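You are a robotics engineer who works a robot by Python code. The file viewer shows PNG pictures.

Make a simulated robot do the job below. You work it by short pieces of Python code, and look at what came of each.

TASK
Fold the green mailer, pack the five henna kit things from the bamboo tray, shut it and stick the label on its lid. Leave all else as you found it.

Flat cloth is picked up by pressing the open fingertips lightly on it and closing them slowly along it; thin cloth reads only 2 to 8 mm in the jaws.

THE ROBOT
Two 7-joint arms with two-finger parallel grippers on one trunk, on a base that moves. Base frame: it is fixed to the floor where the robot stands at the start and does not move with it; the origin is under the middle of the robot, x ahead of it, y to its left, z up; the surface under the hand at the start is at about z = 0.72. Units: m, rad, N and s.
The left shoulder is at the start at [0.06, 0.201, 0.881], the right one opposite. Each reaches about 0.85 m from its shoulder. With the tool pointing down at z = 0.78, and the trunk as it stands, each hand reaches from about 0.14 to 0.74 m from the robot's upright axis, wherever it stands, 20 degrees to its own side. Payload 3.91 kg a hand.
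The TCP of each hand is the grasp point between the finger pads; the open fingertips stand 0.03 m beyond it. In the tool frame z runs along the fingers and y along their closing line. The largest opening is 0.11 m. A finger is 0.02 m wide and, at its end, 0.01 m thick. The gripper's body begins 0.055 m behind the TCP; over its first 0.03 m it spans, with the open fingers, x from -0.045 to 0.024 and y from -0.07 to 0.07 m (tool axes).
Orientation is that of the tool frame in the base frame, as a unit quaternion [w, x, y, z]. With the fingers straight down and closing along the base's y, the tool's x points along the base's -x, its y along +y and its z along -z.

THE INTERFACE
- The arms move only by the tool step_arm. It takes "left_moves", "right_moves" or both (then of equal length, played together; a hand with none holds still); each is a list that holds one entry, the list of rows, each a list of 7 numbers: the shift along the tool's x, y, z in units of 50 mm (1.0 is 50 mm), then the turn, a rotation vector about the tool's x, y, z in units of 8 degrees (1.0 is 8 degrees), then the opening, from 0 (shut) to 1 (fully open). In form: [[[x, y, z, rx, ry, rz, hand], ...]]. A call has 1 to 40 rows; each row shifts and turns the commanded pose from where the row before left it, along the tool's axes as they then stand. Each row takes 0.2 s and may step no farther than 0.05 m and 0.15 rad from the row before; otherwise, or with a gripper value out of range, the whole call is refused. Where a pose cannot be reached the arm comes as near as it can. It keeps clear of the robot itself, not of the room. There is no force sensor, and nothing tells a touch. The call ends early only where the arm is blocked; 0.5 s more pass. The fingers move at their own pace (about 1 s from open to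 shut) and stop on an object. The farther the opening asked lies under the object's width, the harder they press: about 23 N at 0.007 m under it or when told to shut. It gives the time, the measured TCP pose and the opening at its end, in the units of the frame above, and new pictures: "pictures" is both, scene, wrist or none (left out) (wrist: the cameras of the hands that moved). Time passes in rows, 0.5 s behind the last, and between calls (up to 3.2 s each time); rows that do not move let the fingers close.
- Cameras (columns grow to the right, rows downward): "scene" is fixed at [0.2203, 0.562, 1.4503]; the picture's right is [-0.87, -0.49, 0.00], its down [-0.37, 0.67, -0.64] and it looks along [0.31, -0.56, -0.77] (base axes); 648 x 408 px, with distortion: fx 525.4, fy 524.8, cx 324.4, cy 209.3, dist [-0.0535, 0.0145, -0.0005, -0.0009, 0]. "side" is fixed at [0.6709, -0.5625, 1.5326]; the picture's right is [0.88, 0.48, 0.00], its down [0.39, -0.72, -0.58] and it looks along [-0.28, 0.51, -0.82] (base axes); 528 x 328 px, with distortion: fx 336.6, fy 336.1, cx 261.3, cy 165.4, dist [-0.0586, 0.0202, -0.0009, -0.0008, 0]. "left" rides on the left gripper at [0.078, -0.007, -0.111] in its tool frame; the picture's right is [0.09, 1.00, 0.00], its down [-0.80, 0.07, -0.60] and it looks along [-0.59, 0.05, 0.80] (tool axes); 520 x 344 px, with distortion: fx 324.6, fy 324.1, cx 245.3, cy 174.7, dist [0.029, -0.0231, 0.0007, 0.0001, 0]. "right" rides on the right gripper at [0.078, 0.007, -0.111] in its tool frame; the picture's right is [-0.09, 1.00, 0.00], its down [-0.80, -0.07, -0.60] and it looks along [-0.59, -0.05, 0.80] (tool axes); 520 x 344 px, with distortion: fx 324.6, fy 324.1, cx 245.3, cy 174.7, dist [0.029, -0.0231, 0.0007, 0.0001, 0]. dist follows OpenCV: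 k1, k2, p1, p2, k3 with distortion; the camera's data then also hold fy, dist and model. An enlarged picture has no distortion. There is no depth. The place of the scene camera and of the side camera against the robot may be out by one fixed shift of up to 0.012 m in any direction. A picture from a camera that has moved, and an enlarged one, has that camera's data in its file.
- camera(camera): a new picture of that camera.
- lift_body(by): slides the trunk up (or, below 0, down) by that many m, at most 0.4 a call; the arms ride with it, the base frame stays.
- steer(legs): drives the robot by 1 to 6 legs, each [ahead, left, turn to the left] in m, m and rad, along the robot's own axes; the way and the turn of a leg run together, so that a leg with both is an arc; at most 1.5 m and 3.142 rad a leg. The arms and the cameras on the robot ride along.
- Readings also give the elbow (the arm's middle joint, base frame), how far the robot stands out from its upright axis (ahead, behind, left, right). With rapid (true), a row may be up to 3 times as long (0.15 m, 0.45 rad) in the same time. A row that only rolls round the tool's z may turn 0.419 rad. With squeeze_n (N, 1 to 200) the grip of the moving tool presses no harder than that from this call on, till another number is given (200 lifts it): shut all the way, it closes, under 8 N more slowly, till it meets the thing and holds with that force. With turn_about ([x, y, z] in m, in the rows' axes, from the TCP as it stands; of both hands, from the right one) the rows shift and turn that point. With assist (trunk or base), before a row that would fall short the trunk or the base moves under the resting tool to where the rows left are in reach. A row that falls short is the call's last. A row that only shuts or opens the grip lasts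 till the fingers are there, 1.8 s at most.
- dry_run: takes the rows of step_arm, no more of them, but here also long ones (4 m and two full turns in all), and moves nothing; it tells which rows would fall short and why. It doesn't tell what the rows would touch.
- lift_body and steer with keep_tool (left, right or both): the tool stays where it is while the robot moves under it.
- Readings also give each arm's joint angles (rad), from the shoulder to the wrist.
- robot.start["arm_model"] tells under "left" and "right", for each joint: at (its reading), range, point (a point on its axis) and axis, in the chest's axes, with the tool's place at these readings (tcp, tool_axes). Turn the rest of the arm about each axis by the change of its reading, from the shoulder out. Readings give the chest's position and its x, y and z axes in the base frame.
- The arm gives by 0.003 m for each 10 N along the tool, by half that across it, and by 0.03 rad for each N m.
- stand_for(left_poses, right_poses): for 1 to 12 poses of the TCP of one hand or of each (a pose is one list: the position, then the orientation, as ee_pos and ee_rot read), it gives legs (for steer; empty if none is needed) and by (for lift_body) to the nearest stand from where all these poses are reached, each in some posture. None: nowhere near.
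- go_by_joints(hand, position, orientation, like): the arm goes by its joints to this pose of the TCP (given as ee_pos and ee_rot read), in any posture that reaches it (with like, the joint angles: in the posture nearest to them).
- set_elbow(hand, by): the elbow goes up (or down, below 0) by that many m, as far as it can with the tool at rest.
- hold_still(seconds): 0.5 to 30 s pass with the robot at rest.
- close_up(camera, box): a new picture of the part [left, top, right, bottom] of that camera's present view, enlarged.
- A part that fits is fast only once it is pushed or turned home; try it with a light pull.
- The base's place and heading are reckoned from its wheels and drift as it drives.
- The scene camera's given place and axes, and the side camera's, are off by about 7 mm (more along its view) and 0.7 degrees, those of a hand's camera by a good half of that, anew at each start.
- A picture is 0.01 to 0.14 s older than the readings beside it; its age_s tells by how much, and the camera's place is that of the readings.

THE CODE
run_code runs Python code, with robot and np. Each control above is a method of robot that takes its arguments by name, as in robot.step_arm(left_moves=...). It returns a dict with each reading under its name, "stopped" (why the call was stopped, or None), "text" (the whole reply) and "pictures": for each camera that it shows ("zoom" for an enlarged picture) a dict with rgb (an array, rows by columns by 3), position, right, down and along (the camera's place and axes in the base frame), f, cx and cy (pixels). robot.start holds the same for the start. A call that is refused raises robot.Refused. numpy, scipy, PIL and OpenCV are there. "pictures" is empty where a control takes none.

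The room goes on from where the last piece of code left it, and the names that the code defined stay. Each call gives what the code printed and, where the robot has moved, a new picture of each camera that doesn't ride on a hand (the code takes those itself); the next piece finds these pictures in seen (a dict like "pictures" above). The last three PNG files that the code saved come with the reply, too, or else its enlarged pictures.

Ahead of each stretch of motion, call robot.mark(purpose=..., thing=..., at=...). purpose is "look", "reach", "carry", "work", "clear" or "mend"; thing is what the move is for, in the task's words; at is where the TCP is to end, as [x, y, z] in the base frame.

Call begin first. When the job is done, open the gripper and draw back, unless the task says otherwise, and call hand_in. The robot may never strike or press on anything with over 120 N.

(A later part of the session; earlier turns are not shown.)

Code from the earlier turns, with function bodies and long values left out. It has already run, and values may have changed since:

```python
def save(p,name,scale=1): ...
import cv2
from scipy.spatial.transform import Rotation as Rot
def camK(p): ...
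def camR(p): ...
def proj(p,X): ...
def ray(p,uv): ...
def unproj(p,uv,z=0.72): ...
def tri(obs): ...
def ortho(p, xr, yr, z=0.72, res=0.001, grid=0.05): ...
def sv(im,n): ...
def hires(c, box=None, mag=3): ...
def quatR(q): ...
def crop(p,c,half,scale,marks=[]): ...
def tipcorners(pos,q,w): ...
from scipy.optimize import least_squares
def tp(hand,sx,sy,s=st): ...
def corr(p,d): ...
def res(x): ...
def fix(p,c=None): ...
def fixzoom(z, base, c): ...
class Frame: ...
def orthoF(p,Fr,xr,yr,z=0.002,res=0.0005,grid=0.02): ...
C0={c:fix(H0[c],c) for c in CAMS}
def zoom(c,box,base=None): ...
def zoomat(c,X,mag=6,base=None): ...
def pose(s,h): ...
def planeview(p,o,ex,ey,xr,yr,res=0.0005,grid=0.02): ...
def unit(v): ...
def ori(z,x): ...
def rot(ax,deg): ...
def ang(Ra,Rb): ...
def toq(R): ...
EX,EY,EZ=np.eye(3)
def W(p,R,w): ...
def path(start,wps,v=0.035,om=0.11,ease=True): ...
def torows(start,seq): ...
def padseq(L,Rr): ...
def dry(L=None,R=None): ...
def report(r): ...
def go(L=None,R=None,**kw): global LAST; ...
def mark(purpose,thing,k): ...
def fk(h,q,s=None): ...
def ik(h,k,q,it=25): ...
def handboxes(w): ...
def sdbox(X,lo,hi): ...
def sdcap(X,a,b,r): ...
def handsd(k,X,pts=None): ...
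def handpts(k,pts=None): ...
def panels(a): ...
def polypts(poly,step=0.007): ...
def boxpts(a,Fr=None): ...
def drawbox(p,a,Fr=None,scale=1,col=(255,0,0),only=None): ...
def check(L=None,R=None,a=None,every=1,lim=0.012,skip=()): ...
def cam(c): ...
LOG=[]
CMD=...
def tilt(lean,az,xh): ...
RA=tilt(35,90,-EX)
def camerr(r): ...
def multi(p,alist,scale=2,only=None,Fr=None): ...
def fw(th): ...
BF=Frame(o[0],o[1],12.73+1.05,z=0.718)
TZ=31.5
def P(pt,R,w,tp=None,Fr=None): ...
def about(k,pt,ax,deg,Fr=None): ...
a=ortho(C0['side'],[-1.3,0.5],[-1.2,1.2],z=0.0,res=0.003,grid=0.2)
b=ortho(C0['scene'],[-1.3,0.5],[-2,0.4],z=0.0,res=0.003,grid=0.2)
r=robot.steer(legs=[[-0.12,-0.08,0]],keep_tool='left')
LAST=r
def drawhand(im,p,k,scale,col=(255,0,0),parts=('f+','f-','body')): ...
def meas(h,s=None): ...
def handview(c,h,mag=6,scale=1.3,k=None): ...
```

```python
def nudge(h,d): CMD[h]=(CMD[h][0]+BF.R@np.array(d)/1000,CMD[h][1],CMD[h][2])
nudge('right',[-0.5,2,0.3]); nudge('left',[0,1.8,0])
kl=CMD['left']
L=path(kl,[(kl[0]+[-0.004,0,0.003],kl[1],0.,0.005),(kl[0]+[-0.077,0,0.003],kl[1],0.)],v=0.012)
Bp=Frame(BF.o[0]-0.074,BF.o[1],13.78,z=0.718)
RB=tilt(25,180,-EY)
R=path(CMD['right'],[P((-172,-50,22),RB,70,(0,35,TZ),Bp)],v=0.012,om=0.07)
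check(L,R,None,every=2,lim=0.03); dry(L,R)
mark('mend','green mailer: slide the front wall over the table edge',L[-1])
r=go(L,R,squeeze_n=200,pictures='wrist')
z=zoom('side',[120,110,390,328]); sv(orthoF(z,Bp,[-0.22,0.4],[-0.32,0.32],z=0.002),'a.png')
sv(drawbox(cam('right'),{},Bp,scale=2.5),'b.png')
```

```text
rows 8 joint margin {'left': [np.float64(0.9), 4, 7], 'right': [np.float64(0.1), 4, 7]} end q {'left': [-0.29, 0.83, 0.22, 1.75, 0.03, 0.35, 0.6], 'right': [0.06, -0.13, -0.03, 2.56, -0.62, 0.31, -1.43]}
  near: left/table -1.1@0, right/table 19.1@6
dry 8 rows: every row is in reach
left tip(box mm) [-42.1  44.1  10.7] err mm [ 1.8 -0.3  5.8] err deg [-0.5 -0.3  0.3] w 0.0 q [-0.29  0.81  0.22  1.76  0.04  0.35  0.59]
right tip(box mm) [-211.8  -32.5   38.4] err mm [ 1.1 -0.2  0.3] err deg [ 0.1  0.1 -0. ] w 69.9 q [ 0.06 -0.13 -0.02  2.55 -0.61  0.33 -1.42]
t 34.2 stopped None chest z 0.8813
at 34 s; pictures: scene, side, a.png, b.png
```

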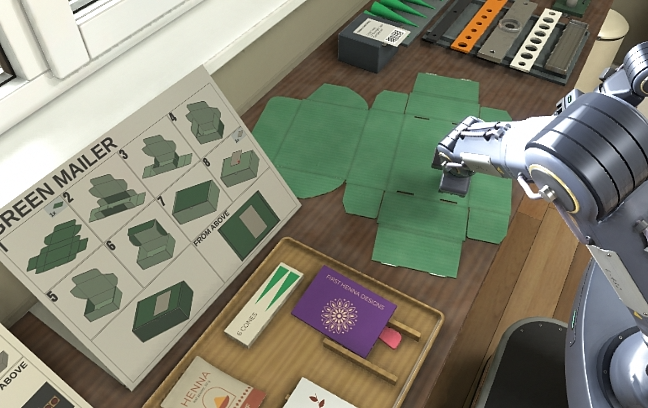

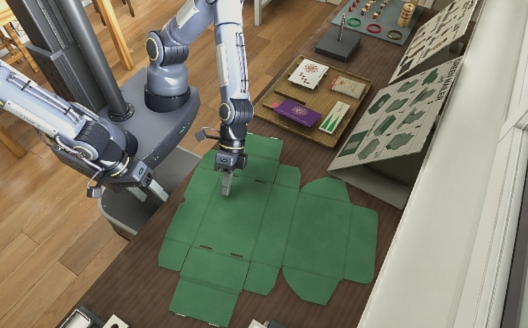

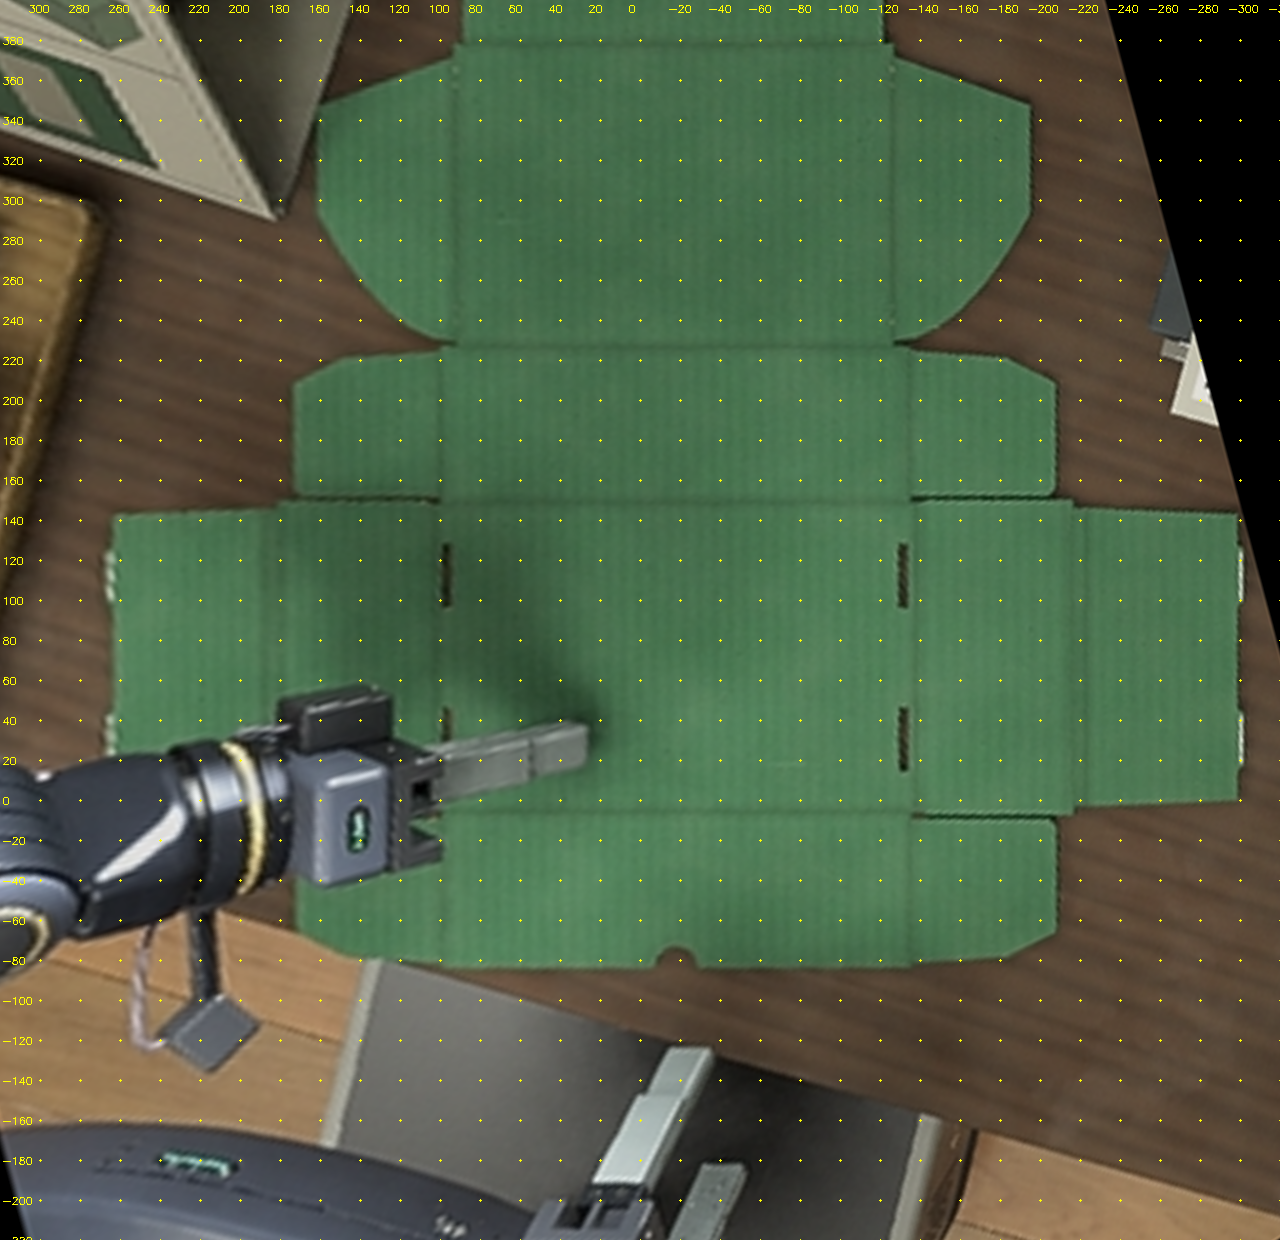

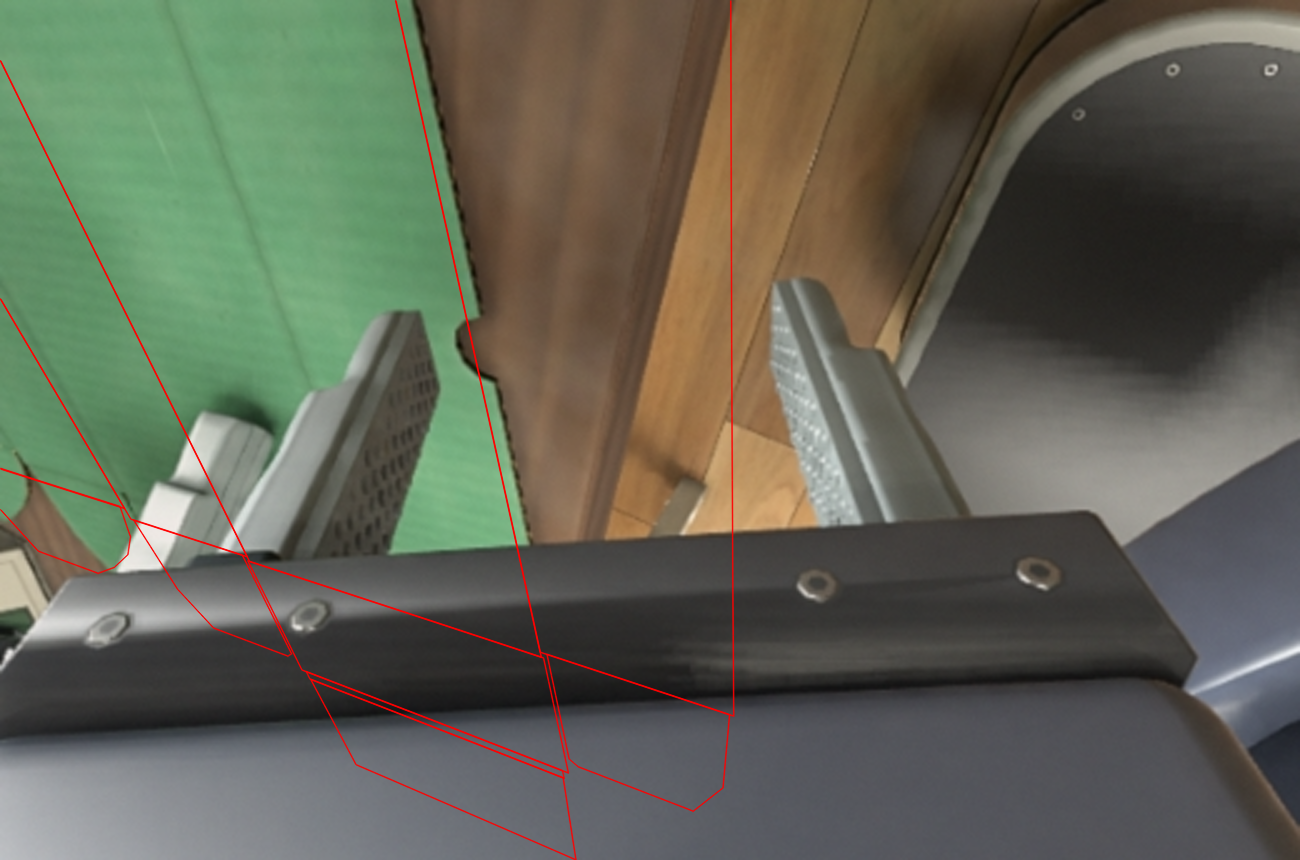

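```python
Bp=Frame(0.340,-0.195,-2,z=0.718)
RN=tilt(11,180,-EY)
kl=CMD['left']
L=path(kl,[(kl[0]+[0,0,0.012],kl[1],0.,0.008),P((28,25,28),RA,0,Fr=Bp)],v=0.012)
R=path(CMD['right'],[P((-120,-95,70),tilt(18,180,-EY),35),P((120,-160,55),RN,0),P((167,-164,16),RN,0)+(0.02,)],v=0.04)
check(L,R,{},every=2,lim=0.03); t=dry(L,R)
if 'every row' in t:
    mark('mend','green mailer: push it to the table edge',R[-1])
    r=go(L,R,pictures='wrist')
    sv(drawbox(cam('right'),{},scale=2.5),'a.png')
    z=zoomat('side',CMD['right'][0],4); sv(drawhand(drawbox(z,{},scale=2),z,meas('right'),2),'b.png')
```

```text
rows 13 joint margin {'left': [np.float64(0.9), 4, 0], 'right': [np.float64(0.2), 4, 0]} end q {'left': [-0.15, 0.86, 0.34, 1.55, -0.01, 0.68, 0.34], 'right': [0.06, 1.12, -0.04, 0.58, -0.26, 1.23, -1.85]}
  near: left/f+/base 4.8@0, left/table 6.3@0, left/f-/base 10.5@0, right/f+/beR 15.5@12, right/table 15.6@12, left/F+/base 16.7@0, right/f-/dustR 18.5@12, right/f+/dustR 20.2@12, right/f-/beR 22.8@12, left/f+/front 23.6@0, left/F-/base 25.3@0, left/f-/front 25.3@0, left/F+/front 28.3@0
dry 13 rows: every row is in reach
left tip(box mm) [-13.3  58.1  36.5] err mm [1.4 0.2 7.2] err deg [-0.4 -0.1  0.3] w 0.0 q [-0.15  0.84  0.34  1.56  0.    0.69  0.34]
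right tip(box mm) [ 168.3 -164.1   16.3] err mm [ 1.7 -0.3 -1.1] err deg [0.2 0.3 0.3] w 0.0 q [ 0.06  1.12 -0.01  0.58 -0.29  1.24 -1.84]
t 37.3 stopped None chest z 0.8808
at 37 s; pictures: scene, side, a.png, b.png
```

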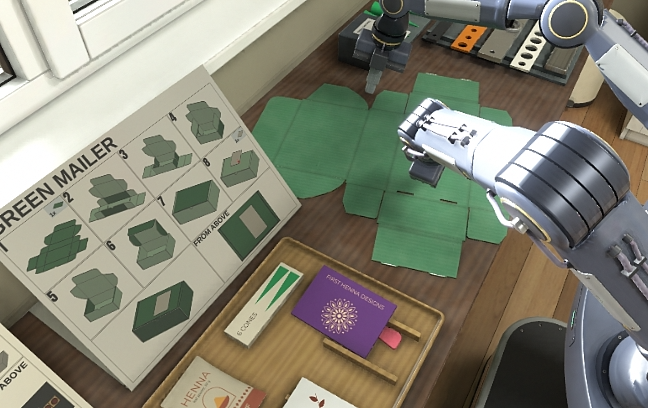

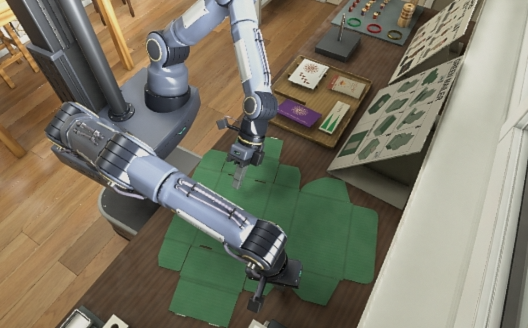

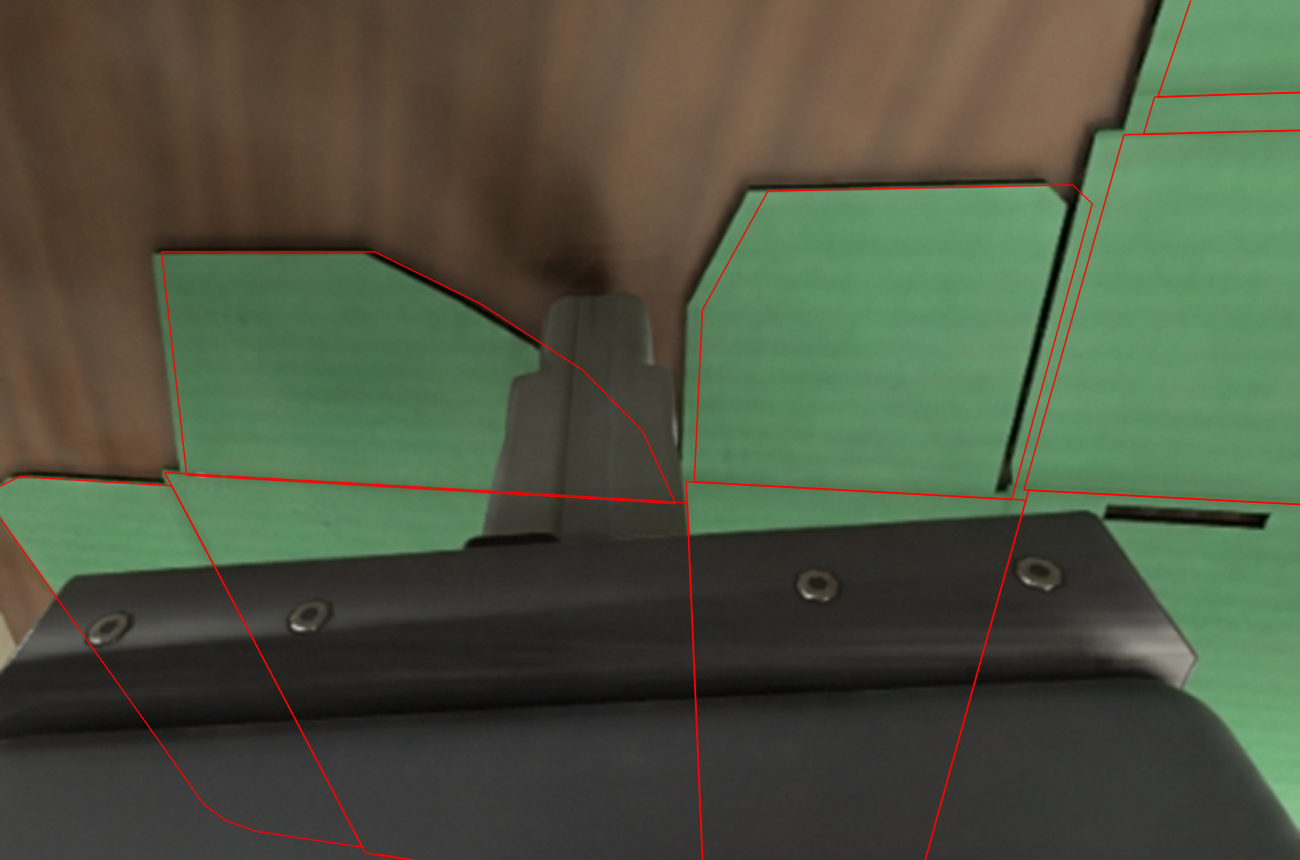

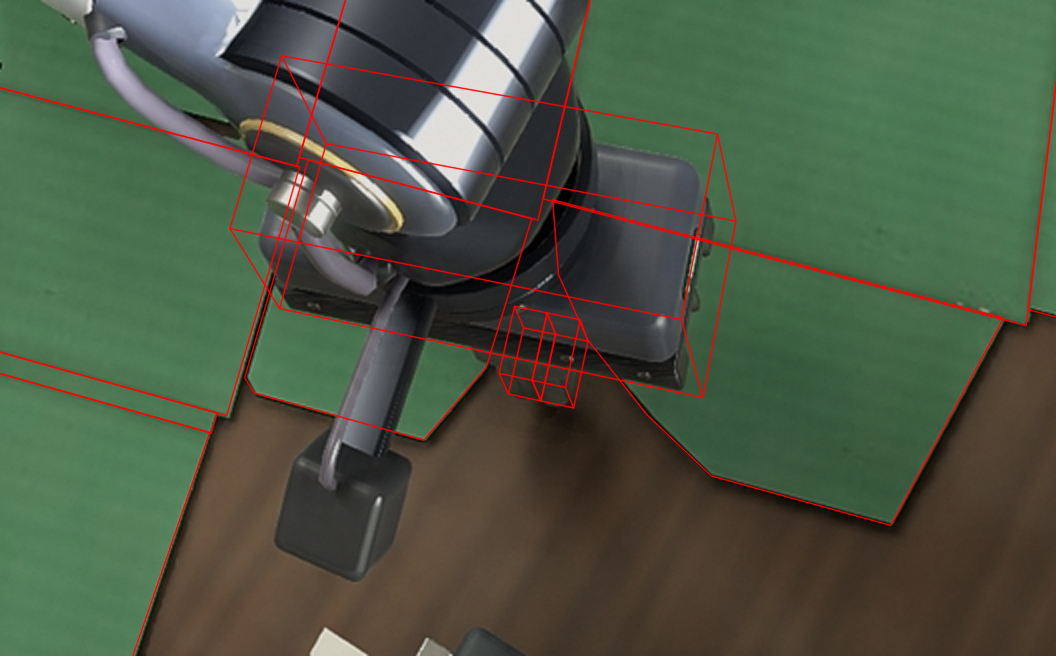

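```python
nudge('left',[1.4,0.2,7.2]); CMD['left']=(CMD['left'][0],Rot.from_rotvec(BF.R@np.radians([-0.4,-0.15,0.3])).as_matrix()@CMD['left'][1],0.)
def pushed(s):
    # blank's pose after a push of s (0..1): the friction centre slides along its own -x while it turns
    c=BF.w([0.085,0,0]); a=13.78
    for _ in range(20):
        c=c-0.054*s/20*np.array([np.cos(np.radians(a)),np.sin(np.radians(a)),0]); a-=15.5*s/20
    o=c-0.085*np.array([np.cos(np.radians(a)),np.sin(np.radians(a)),0]); return Frame(o[0],o[1],a,z=0.718)
print(pushed(1))
R=path(CMD['right'],[P((169,-163,0.6),RN,0)],v=0.006)
R+=path(R[-1],[P((162,-162,0.6),RN,0,Fr=pushed(s)) for s in(0.02,0.25,0.5,0.75,1)],v=0.012)
check(None,R,None,every=2,lim=0.02); t=dry(None,R)
if 'every row' in t:
    mark('mend','green mailer: push it to the table edge',R[-1])
    r=go(None,R,pictures='wrist')
    Bp=pushed(1)
    z=zoom('side',[110,110,390,328]); sv(orthoF(z,Bp,[-0.22,0.4],[-0.32,0.32],z=0.002),'a.png')
    sv(drawbox(cam('right'),{},Bp,scale=2),'b.png')
```

```text
Frame(0.3412,-0.2062,-1.72)
rows 12 joint margin {'left': [np.float64(1.1), 4, 11], 'right': [np.float64(0.56), 4, 0]} end q {'left': [-0.15, 0.84, 0.34, 1.56, -0.0, 0.69, 0.34], 'right': [0.06, 0.78, -0.12, 1.28, -0.31, 0.87, -1.52]}
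  near: right/table 0.2@2
dry 12 rows: every row is in reach
left tip(box mm) [-13.2  58.3  36.5] err mm [ 0.1  0.2 -0. ] err deg [-0.   0.1 -0. ] w 0.0 q [-0.15  0.84  0.34  1.56  0.    0.69  0.34]
right tip(box mm) [  66.6 -168.     3.6] err mm [4.2 1.7 1.5] err deg [-0.  -0.3  0.3] w 0.0 q [ 0.05  0.78 -0.12  1.26 -0.31  0.87 -1.52]
t 40.1 stopped None chest z 0.8808
at 40 s; pictures: scene, side, a.png, b.png
```

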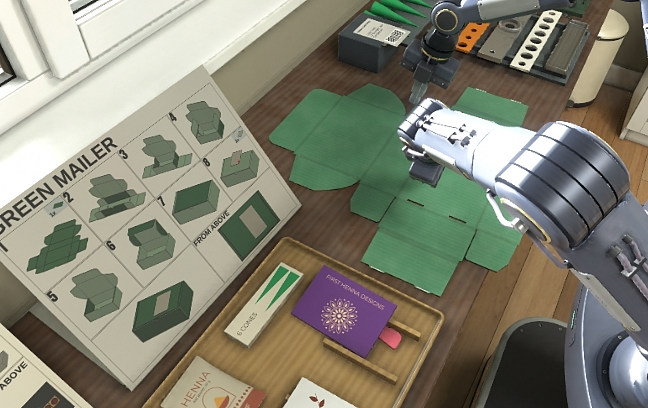

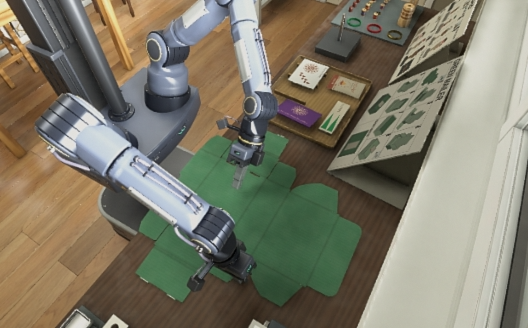

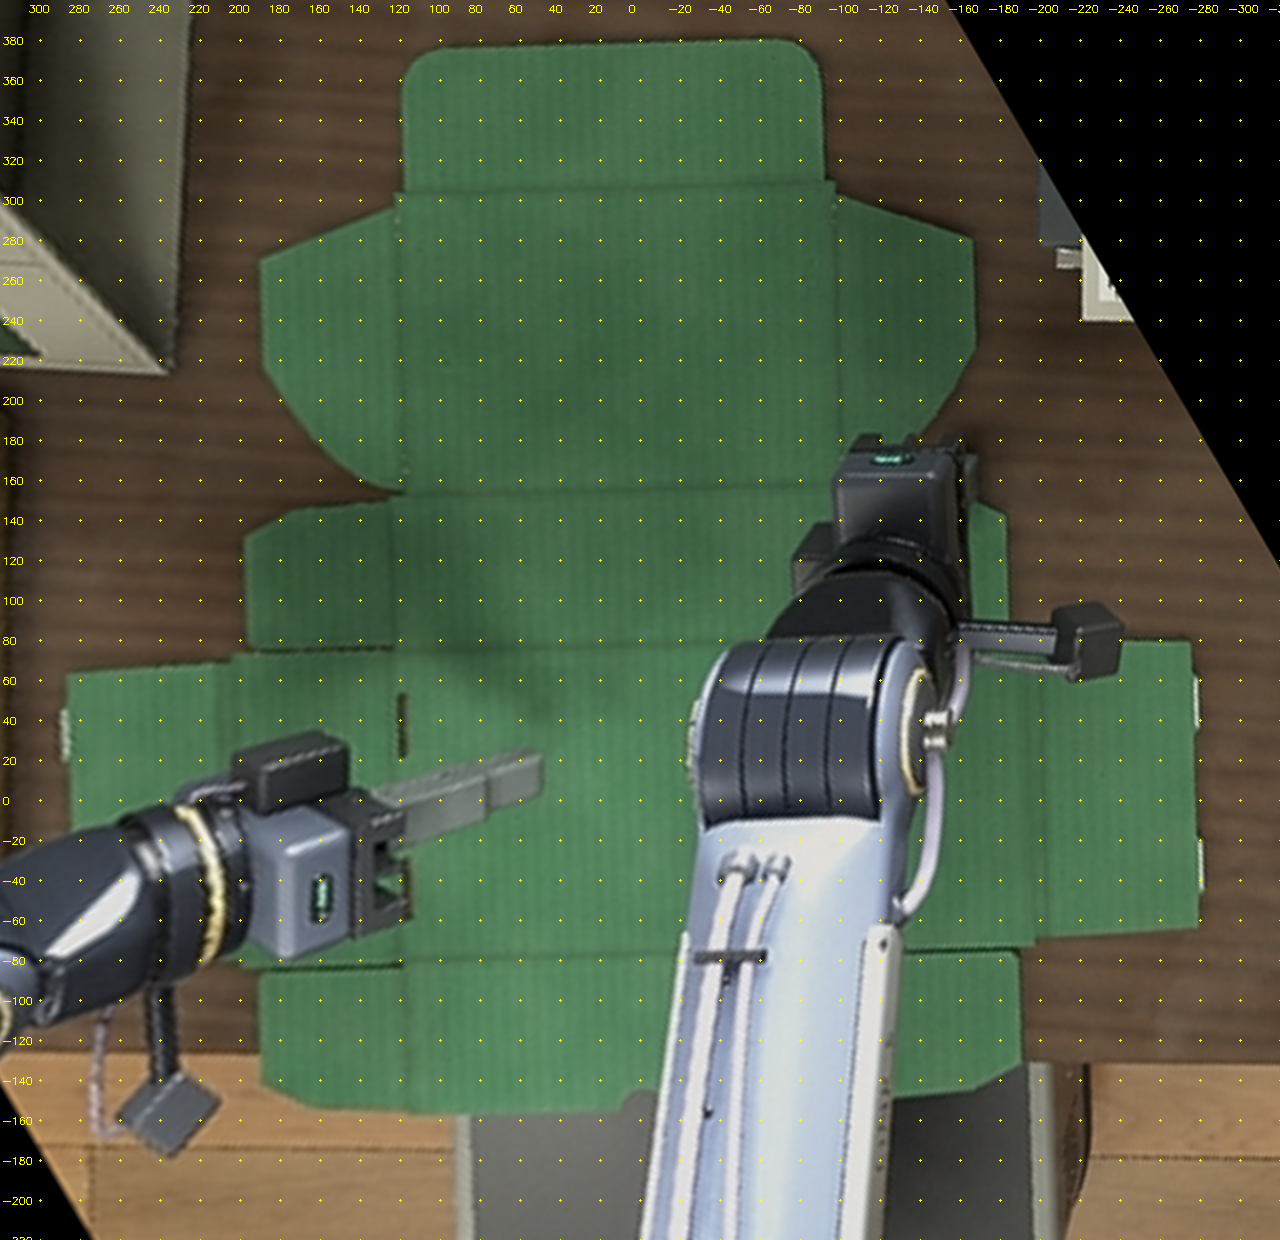

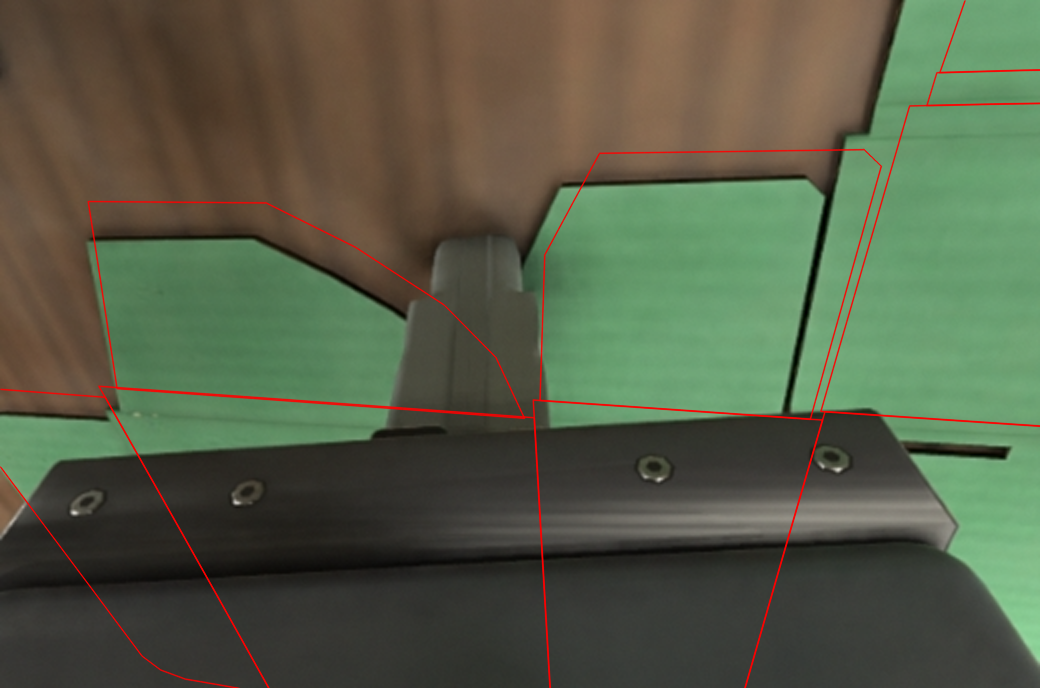

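```python
def fit2d(Fr,pairs):
    A=np.array([p[0] for p in pairs],float); B=np.array([p[1] for p in pairs],float)
    f=lambda x:(A@rot(EZ,x[2])[:2,:2].T+x[:2]-B).ravel()
    s=least_squares(f,[0,0,0.]); o=Fr.w([s.x[0]/1000,s.x[1]/1000,0]); print('fit',np.round(s.x,2),'res',np.round(s.fun,1))
    return Frame(o[0],o[1],np.degrees(Fr.a)+s.x[2],z=0.718)
px=lambda u,v:(400-v*.5,320-u*.5)
BF=fit2d(Bp,[((307.3,110),px(394,193)),((307.3,-110),px(836,181)),((137.3,190.4),px(244,537)),((71.2,281),px(66,674)),((71.2,-281),px(1190,642)),((-71.2,-281),px(1198,927)),((-137.3,-190.4),px(1022,1063)),((-137.3,190.4),px(261,1083))]); print(BF)
def fwall(th,lam,d,w,off=0,y=-52):
    # near pad through the wall's edge at angle th, reaching d mm past it; tool leans lam toward the robot
    t=np.radians(th); l=np.radians(lam); E=np.array([-77-77.5*np.cos(t),y,77.5*np.sin(t)])
    return P(E+d*np.array([np.sin(l),0,-np.cos(l)])-off*np.array([np.cos(l),0,np.sin(l)]),tilt(lam,180,-EY),w,(0,w/2,TZ))
for lam in(22,26,30):
    R=path(CMD['right'],[(CMD['right'][0]+[0.002,0,0.025],CMD['right'][1],0.005),P((-120,-70,70),tilt(18,180,-EY),60),fwall(0,lam,-10,70,8),fwall(0,lam,17,70,5)])
    check(None,R,{},every=3,lim=0.01); dry(None,R)
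```

```text
fit [-0.11  3.68  1.63] res [ 0.4 -0.6  0.7  0.5  0.2 -0.1  0.1 -0.4  0.1 -0.2  0.2 -0.2 -0.4  0.4 -1.3  0.6]
Frame(0.3412,-0.2026,-0.09)
rows 12 joint margin {'left': [np.float64(1.1), 4, 11], 'right': [np.float64(0.12), 4, 10]} end q {'left': [-0.15, 0.84, 0.34, 1.55, -0.0, 0.69, 0.34], 'right': [-0.37, 0.23, -0.17, 2.53, -1.42, 0.37, -0.07]}
  near: right/table -20.0@11, right/f+/front 5.6@11, right/F+/front 5.7@11, right/f-/front 8.6@11
dry 12 rows: every row is in reach
rows 12 joint margin {'left': [np.float64(1.1), 4, 11], 'right': [np.float64(0.07), 4, 10]} end q {'left': [-0.15, 0.84, 0.34, 1.55, -0.0, 0.69, 0.34], 'right': [-0.35, 0.22, -0.13, 2.58, -1.71, 0.39, 0.22]}
  near: right/table -20.5@11, right/f+/front 5.7@11, right/F+/front 5.8@11
dry 12 rows: every row is in reach
rows 13 joint margin {'left': [np.float64(1.1), 4, 12], 'right': [np.float64(0.01), 4, 11]} end q {'left': [-0.15, 0.84, 0.34, 1.55, -0.0, 0.69, 0.34], 'right': [-0.32, 0.22, -0.08, 2.63, -1.97, 0.44, 0.49]}
  near: right/table -20.9@12, right/f+/front 5.7@12, right/F+/front 5.9@12
dry 13 rows: every row is in reach
at 40 s; pictures: scene, side
```

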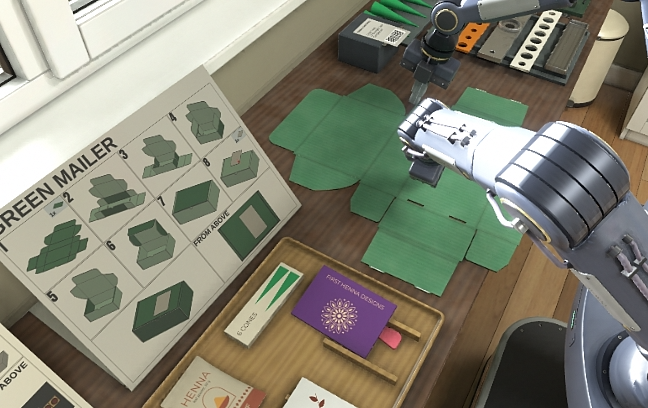

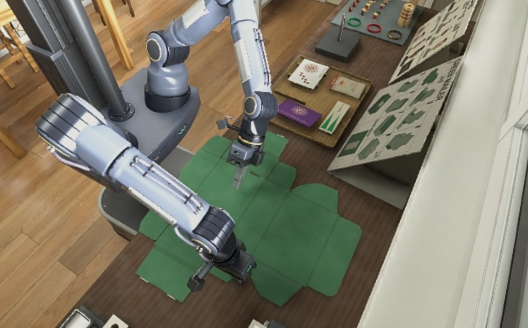

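```python
lam=25
R=path(CMD['right'],[(CMD['right'][0]+[0.002,0,0.025],CMD['right'][1],0.005,0.02),P((-110,-70,75),tilt(18,180,-EY),60),fwall(0,lam,-14,70,8),fwall(0,lam,17,70,5)+(0.012,)])
L=[CMD['left']]*5+path(CMD['left'],[P((30,25,14),RA,0),P((30,25,2.8),RA,0)+(0.005,)],v=0.01)
check(L,R,{},every=2,lim=0.012); t=dry(L,R)
if 'every row' in t:
    mark('reach','green mailer: floor panel and front wall',R[-1])
    r=go(L,R,pictures='wrist')
    sv(drawbox(cam('right'),{},scale=2),'b.png')
    z=zoomat('side',BF.w([-0.12,-0.05,0]),4); sv(drawhand(drawbox(z,{},scale=2),z,meas('right'),2),'a.png')
```

```text
rows 15 joint margin {'left': [np.float64(1.09), 4, 14], 'right': [np.float64(0.06), 4, 12]} end q {'left': [-0.16, 0.91, 0.32, 1.57, -0.01, 0.6, 0.35], 'right': [-0.36, 0.23, -0.14, 2.57, -1.64, 0.38, 0.15]}
  near: right/table -20.4@14, left/f+/base -2.2@10, left/table -1.7@10, left/f-/base 2.6@10, right/f+/front 5.6@14, right/F+/front 5.7@14, left/F+/base 8.7@10, right/f-/front 12.0@14
dry 15 rows: every row is in reach
left tip(box mm) [30.1 26.6  9.4] err mm [-0.1  0.9  5.2] err deg [-0.5 -0.4 -0. ] w 0.0 q [-0.15  0.9   0.32  1.57 -0.    0.6   0.34]
right tip(box mm) [-120.1  -50.4   -2.1] err mm [ 0.7  1.6 -0.7] err deg [0.1 0.3 0.2] w 84.2 q [-0.34  0.23 -0.12  2.56 -1.61  0.39  0.13]
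t 44.2 stopped None chest z 0.8807
at 44 s; pictures: scene, side, b.png, a.png
```

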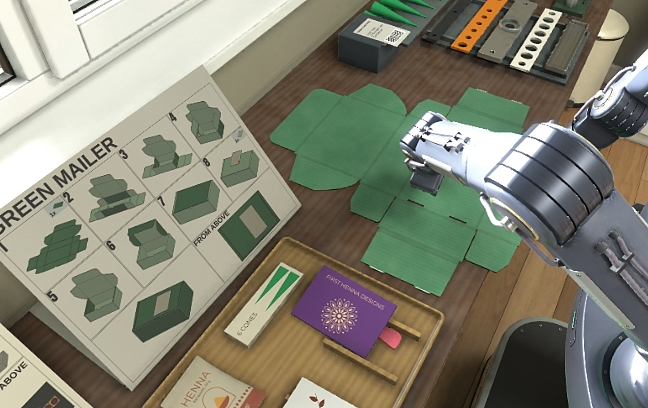

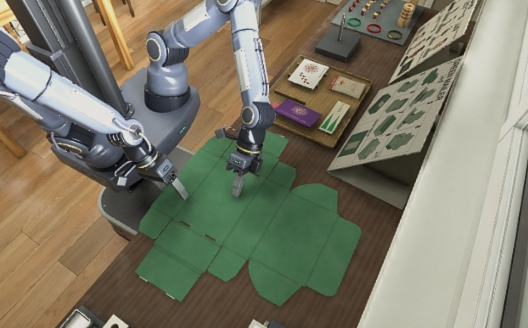

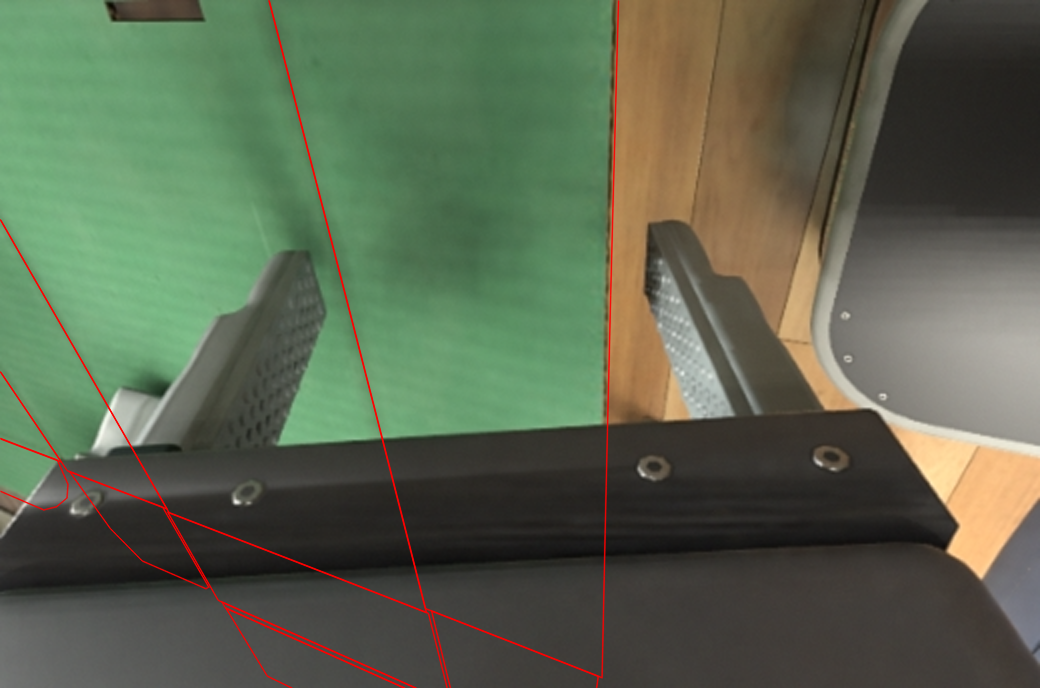

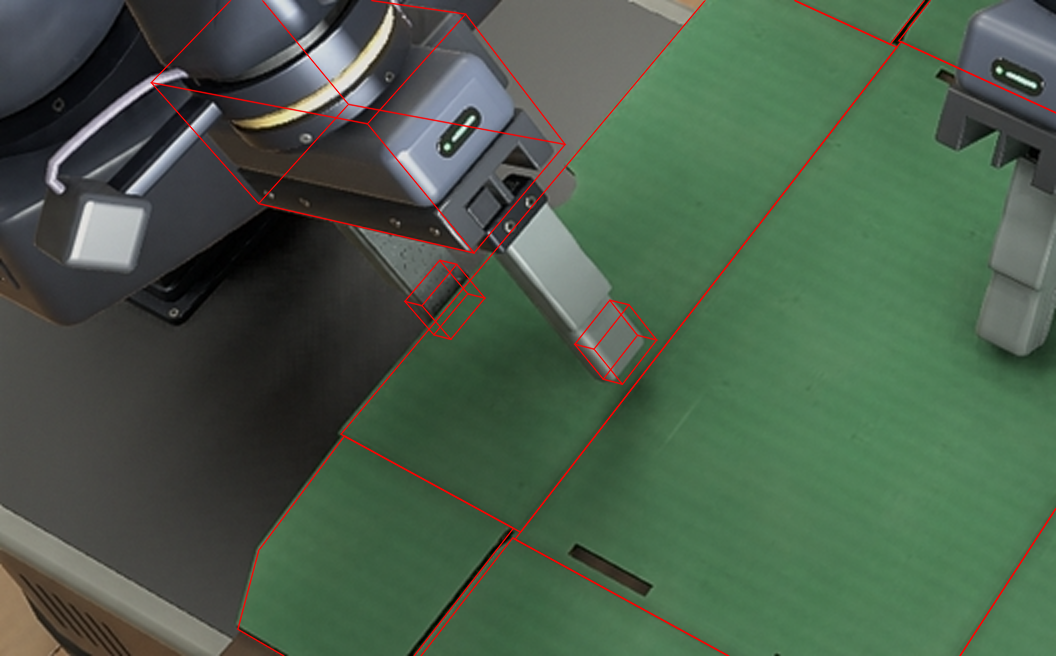

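```python
def torows(start,seq):
    rows=[]; p,R,wl=start; ws=[k[2] for k in seq]; out=[]
    for i,w in enumerate(ws):
        # no opening steps under 3.5 mm: wait for a larger one, and jump ahead to a near plateau
        j=i
        while j+1<len(ws) and abs(ws[j+1]-ws[j])>1e-6 and abs(ws[j+1]-w)<0.0036: j+=1
        plateau=(j+1==len(ws) or abs(ws[j+1]-ws[j])<=1e-6)
        if plateau and abs(ws[j]-wl)>1e-6: wl=ws[j]
        elif abs(w-wl)>=0.0036: wl=w
        out.append(wl)
    for (q,S,_),w in zip(seq,out):
        rows.append([float(x) for x in np.r_[R.T@(q-p)/0.05,Rot.from_matrix(R.T@S).as_rotvec()/np.radians(8),np.clip(w/0.11,0,1)]]); p,R=q,S
    return rows
print([round(r_[6]*110,1) for r_ in LOG[-1][1]['right_moves'][0]])
p=cam('right'); im=drawbox(p,{},scale=2); k=meas('right'); drawhand(im,p,(k[0],k[1],0.07),2,(0,255,255),('f+','f-')); sv(im,'a.png')
```

```text
[3.7, 9.1, 15.2, 21.3, 27.4, 33.5, 39.7, 45.8, 51.9, 58.0, 63.6, 68.8, 70.0, 70.0, 70.0]
at 44 s; pictures: a.png
```

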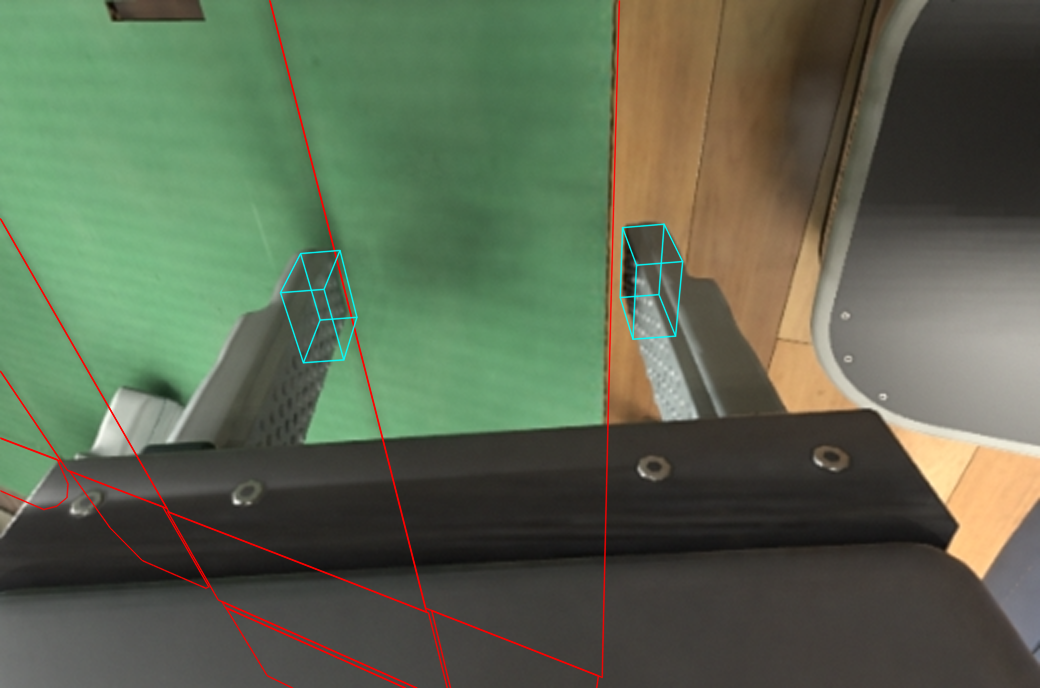

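```python
R=path(CMD['right'],[fwall(1,lam,17,70,-1)+(0.005,),fwall(10,lam,17,70,-1.5)+(0.007,),fwall(20,lam,17,70,-1.5),fwall(30,lam,19,70,-1.5),fwall(42,lam,27,70,-1.5),fwall(55,lam,40,70,-1.5)],v=0.009)
check(None,R,None,every=2,lim=0.012); t=dry(None,R)
mark('work','green mailer: front wall',R[-1])
r=go(None,R,pictures='wrist')
sv(drawbox(cam('right'),{'front':55},scale=2),'b.png')
z=zoomat('side',BF.w([-0.07,-0.05,0]),3); sv(drawbox(z,{'front':55},scale=2),'a.png')
```

```text
rows 10 joint margin {'left': [np.float64(1.09), 4, 0], 'right': [np.float64(0.11), 4, 0]} end q {'left': [-0.16, 0.91, 0.32, 1.56, -0.0, 0.61, 0.35], 'right': [-0.31, 0.16, -0.07, 2.36, -1.06, 0.47, -0.48]}
  near: right/table -18.0@0, left/table -1.7@0
dry 10 rows: every row is in reach
left tip(box mm) [35.6 27.  10.3] err mm [5.1 1.4 6.1] err deg [-0.6 -0.9  0.4] w 0.0 q [-0.15  0.9   0.32  1.57 -0.    0.6   0.34]
right tip(box mm) [-72.2 -50.3  42.7] err mm [ 0.2  1.6 -1.2] err deg [-0.   0.5  0.2] w 71.2 q [-0.3   0.16 -0.06  2.36 -1.04  0.48 -0.49]
t 46.9 stopped None chest z 0.8807
at 47 s; pictures: scene, side, b.png, a.png
```

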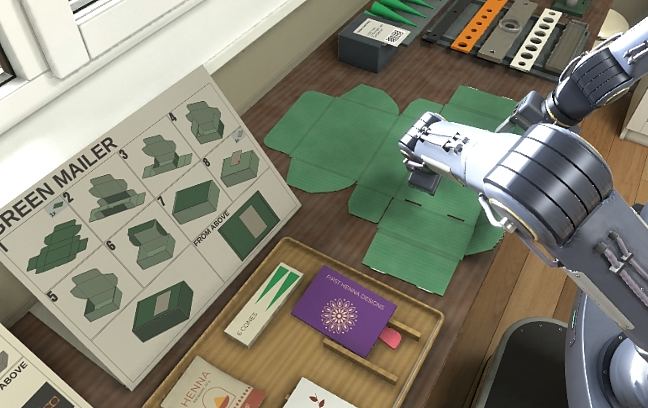

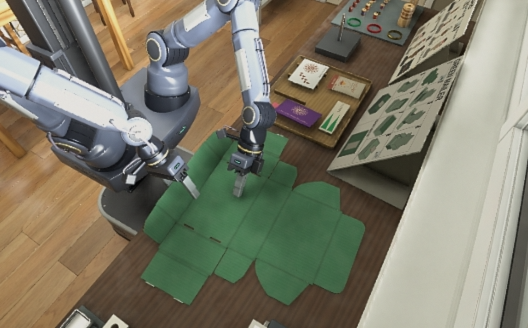

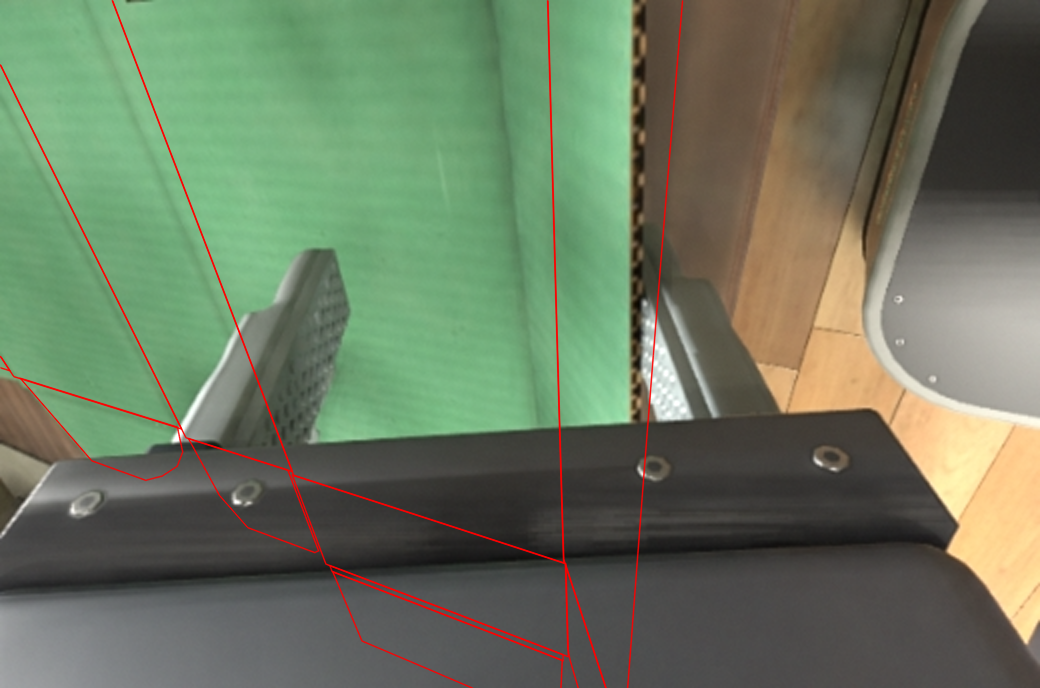

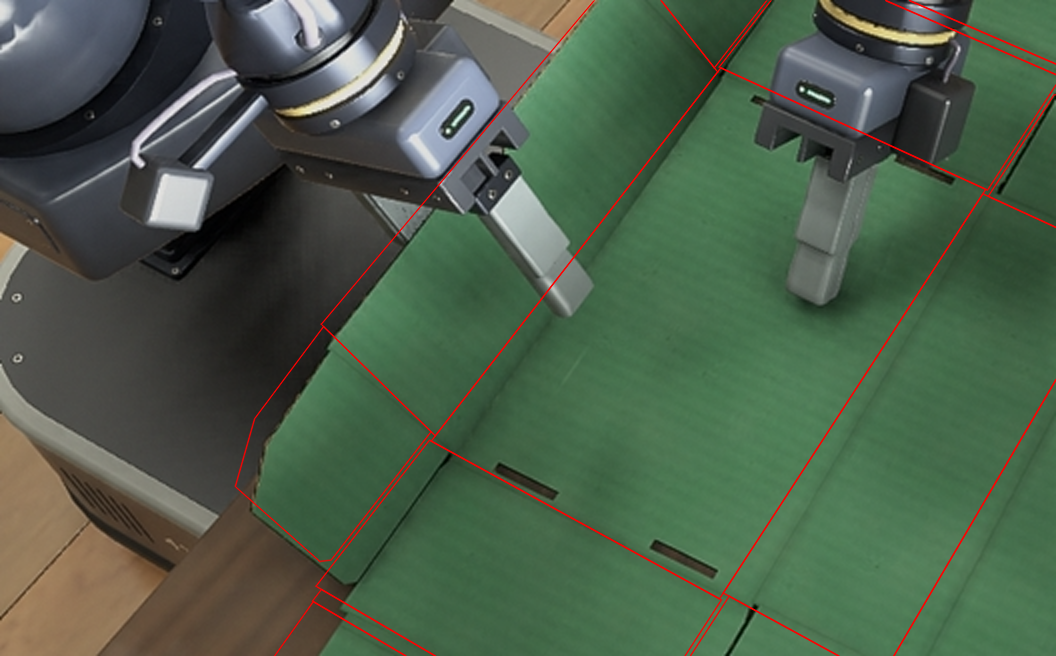

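```python
def panelT(a):
    g=lambda n:a.get(n,0.); T={}
    def H(Tp,pt,ax,d):
        R,t=Tp; Q=rot(ax,d); pt=np.array(pt,float); return (R@Q,t+R@(pt-Q@pt))
    hz=a.get('hz',1.25)
    Q=rot(EX,g('roll'))@rot(EY,-g('pitch')); I=(Q,np.array([0,0,g('z')])); T['base']=I
    T['front']=H(I,(-77,0,hz),EY,g('front')); T['back']=H(I,(77,0,hz),-EY,g('back')); T['lid']=H(T['back'],(155,0,hz),-EY,g('lid')); T['tuck']=H(T['lid'],(307,0,hz),-EY,g('tuck'))
    for s,n in((1,'L'),(-1,'R')):
        T['fe'+n]=H(T['front'],(0,117*s,hz),EX*s,g('fe'+n)); T['be'+n]=H(T['back'],(0,117*s,hz),EX*s,g('be'+n)); T['dust'+n]=H(T['lid'],(0,109.5*s,hz),EX*s,g('dust'+n))
        T['out'+n]=H(I,(0,120*s,hz),EX*s,g('out'+n)); f=a.get('share'+n,0.5)
        T['sp'+n]=H(T['out'+n],(0,199*s,hz),EX*s,g('in'+n)*f); T['in'+n]=H(T['sp'+n],(0,205*s,hz),EX*s,g('in'+n)*(1-f))
    return T
FLAT={n:p[:,:2].copy() for n,p in panels({}).items()}
def panels(a):
    T=panelT(a); return {n:np.c_[p,np.full(len(p),1.25)]@T[n][0].T+T[n][1] for n,p in FLAT.items()}
def bpt(a,n,xy,z=2.0): T=panelT(a)[n]; return T[0]@np.array([xy[0],xy[1],xy[2] if len(xy)>2 else z],float)+T[1]
def fitbox(picks,a,free,Fr=None,move=True):
    """picks: (picture, scale, panel, flat xy, pixel)"""
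    Fr=Fr or BF
    def un(x):
        b=dict(a); b.update({n:x[3+i] for i,n in enumerate(free)}); o=Fr.w([x[0]/1000,x[1]/1000,0]); return b,Frame(o[0],o[1],np.degrees(Fr.a)+x[2],z=Fr.o[2])
    def f(x):
        b,G=un(x); r=[]
        for p,sc,n,xy,uv in picks:
            X=G.w(bpt(b,n,xy)/1000); d=np.linalg.norm(X-p['position'])
            r+=list((proj(p,X)-((np.array(uv)+0.5)/sc-0.5))*d/p['f']*1000)
        return np.r_[r,x[:3]*(0.01 if move else 100)]
    s=least_squares(f,[0,0,0]+[a.get(n,0.) for n in free]); b,G=un(s.x)
    print('shift',np.round(s.x[:3],1),G,{n:round(float(b[n]),1) for n in free},'res mm',np.round(s.fun[:-3],1)); return b,G
z1=zoom('side',[125,190,275,315]); save(z1,'a.png',2.5)
z2=zoom('scene',[330,150,520,305]); save(z2,'b.png',2)
```

```text
at 47 s; pictures: a.png, b.png
```

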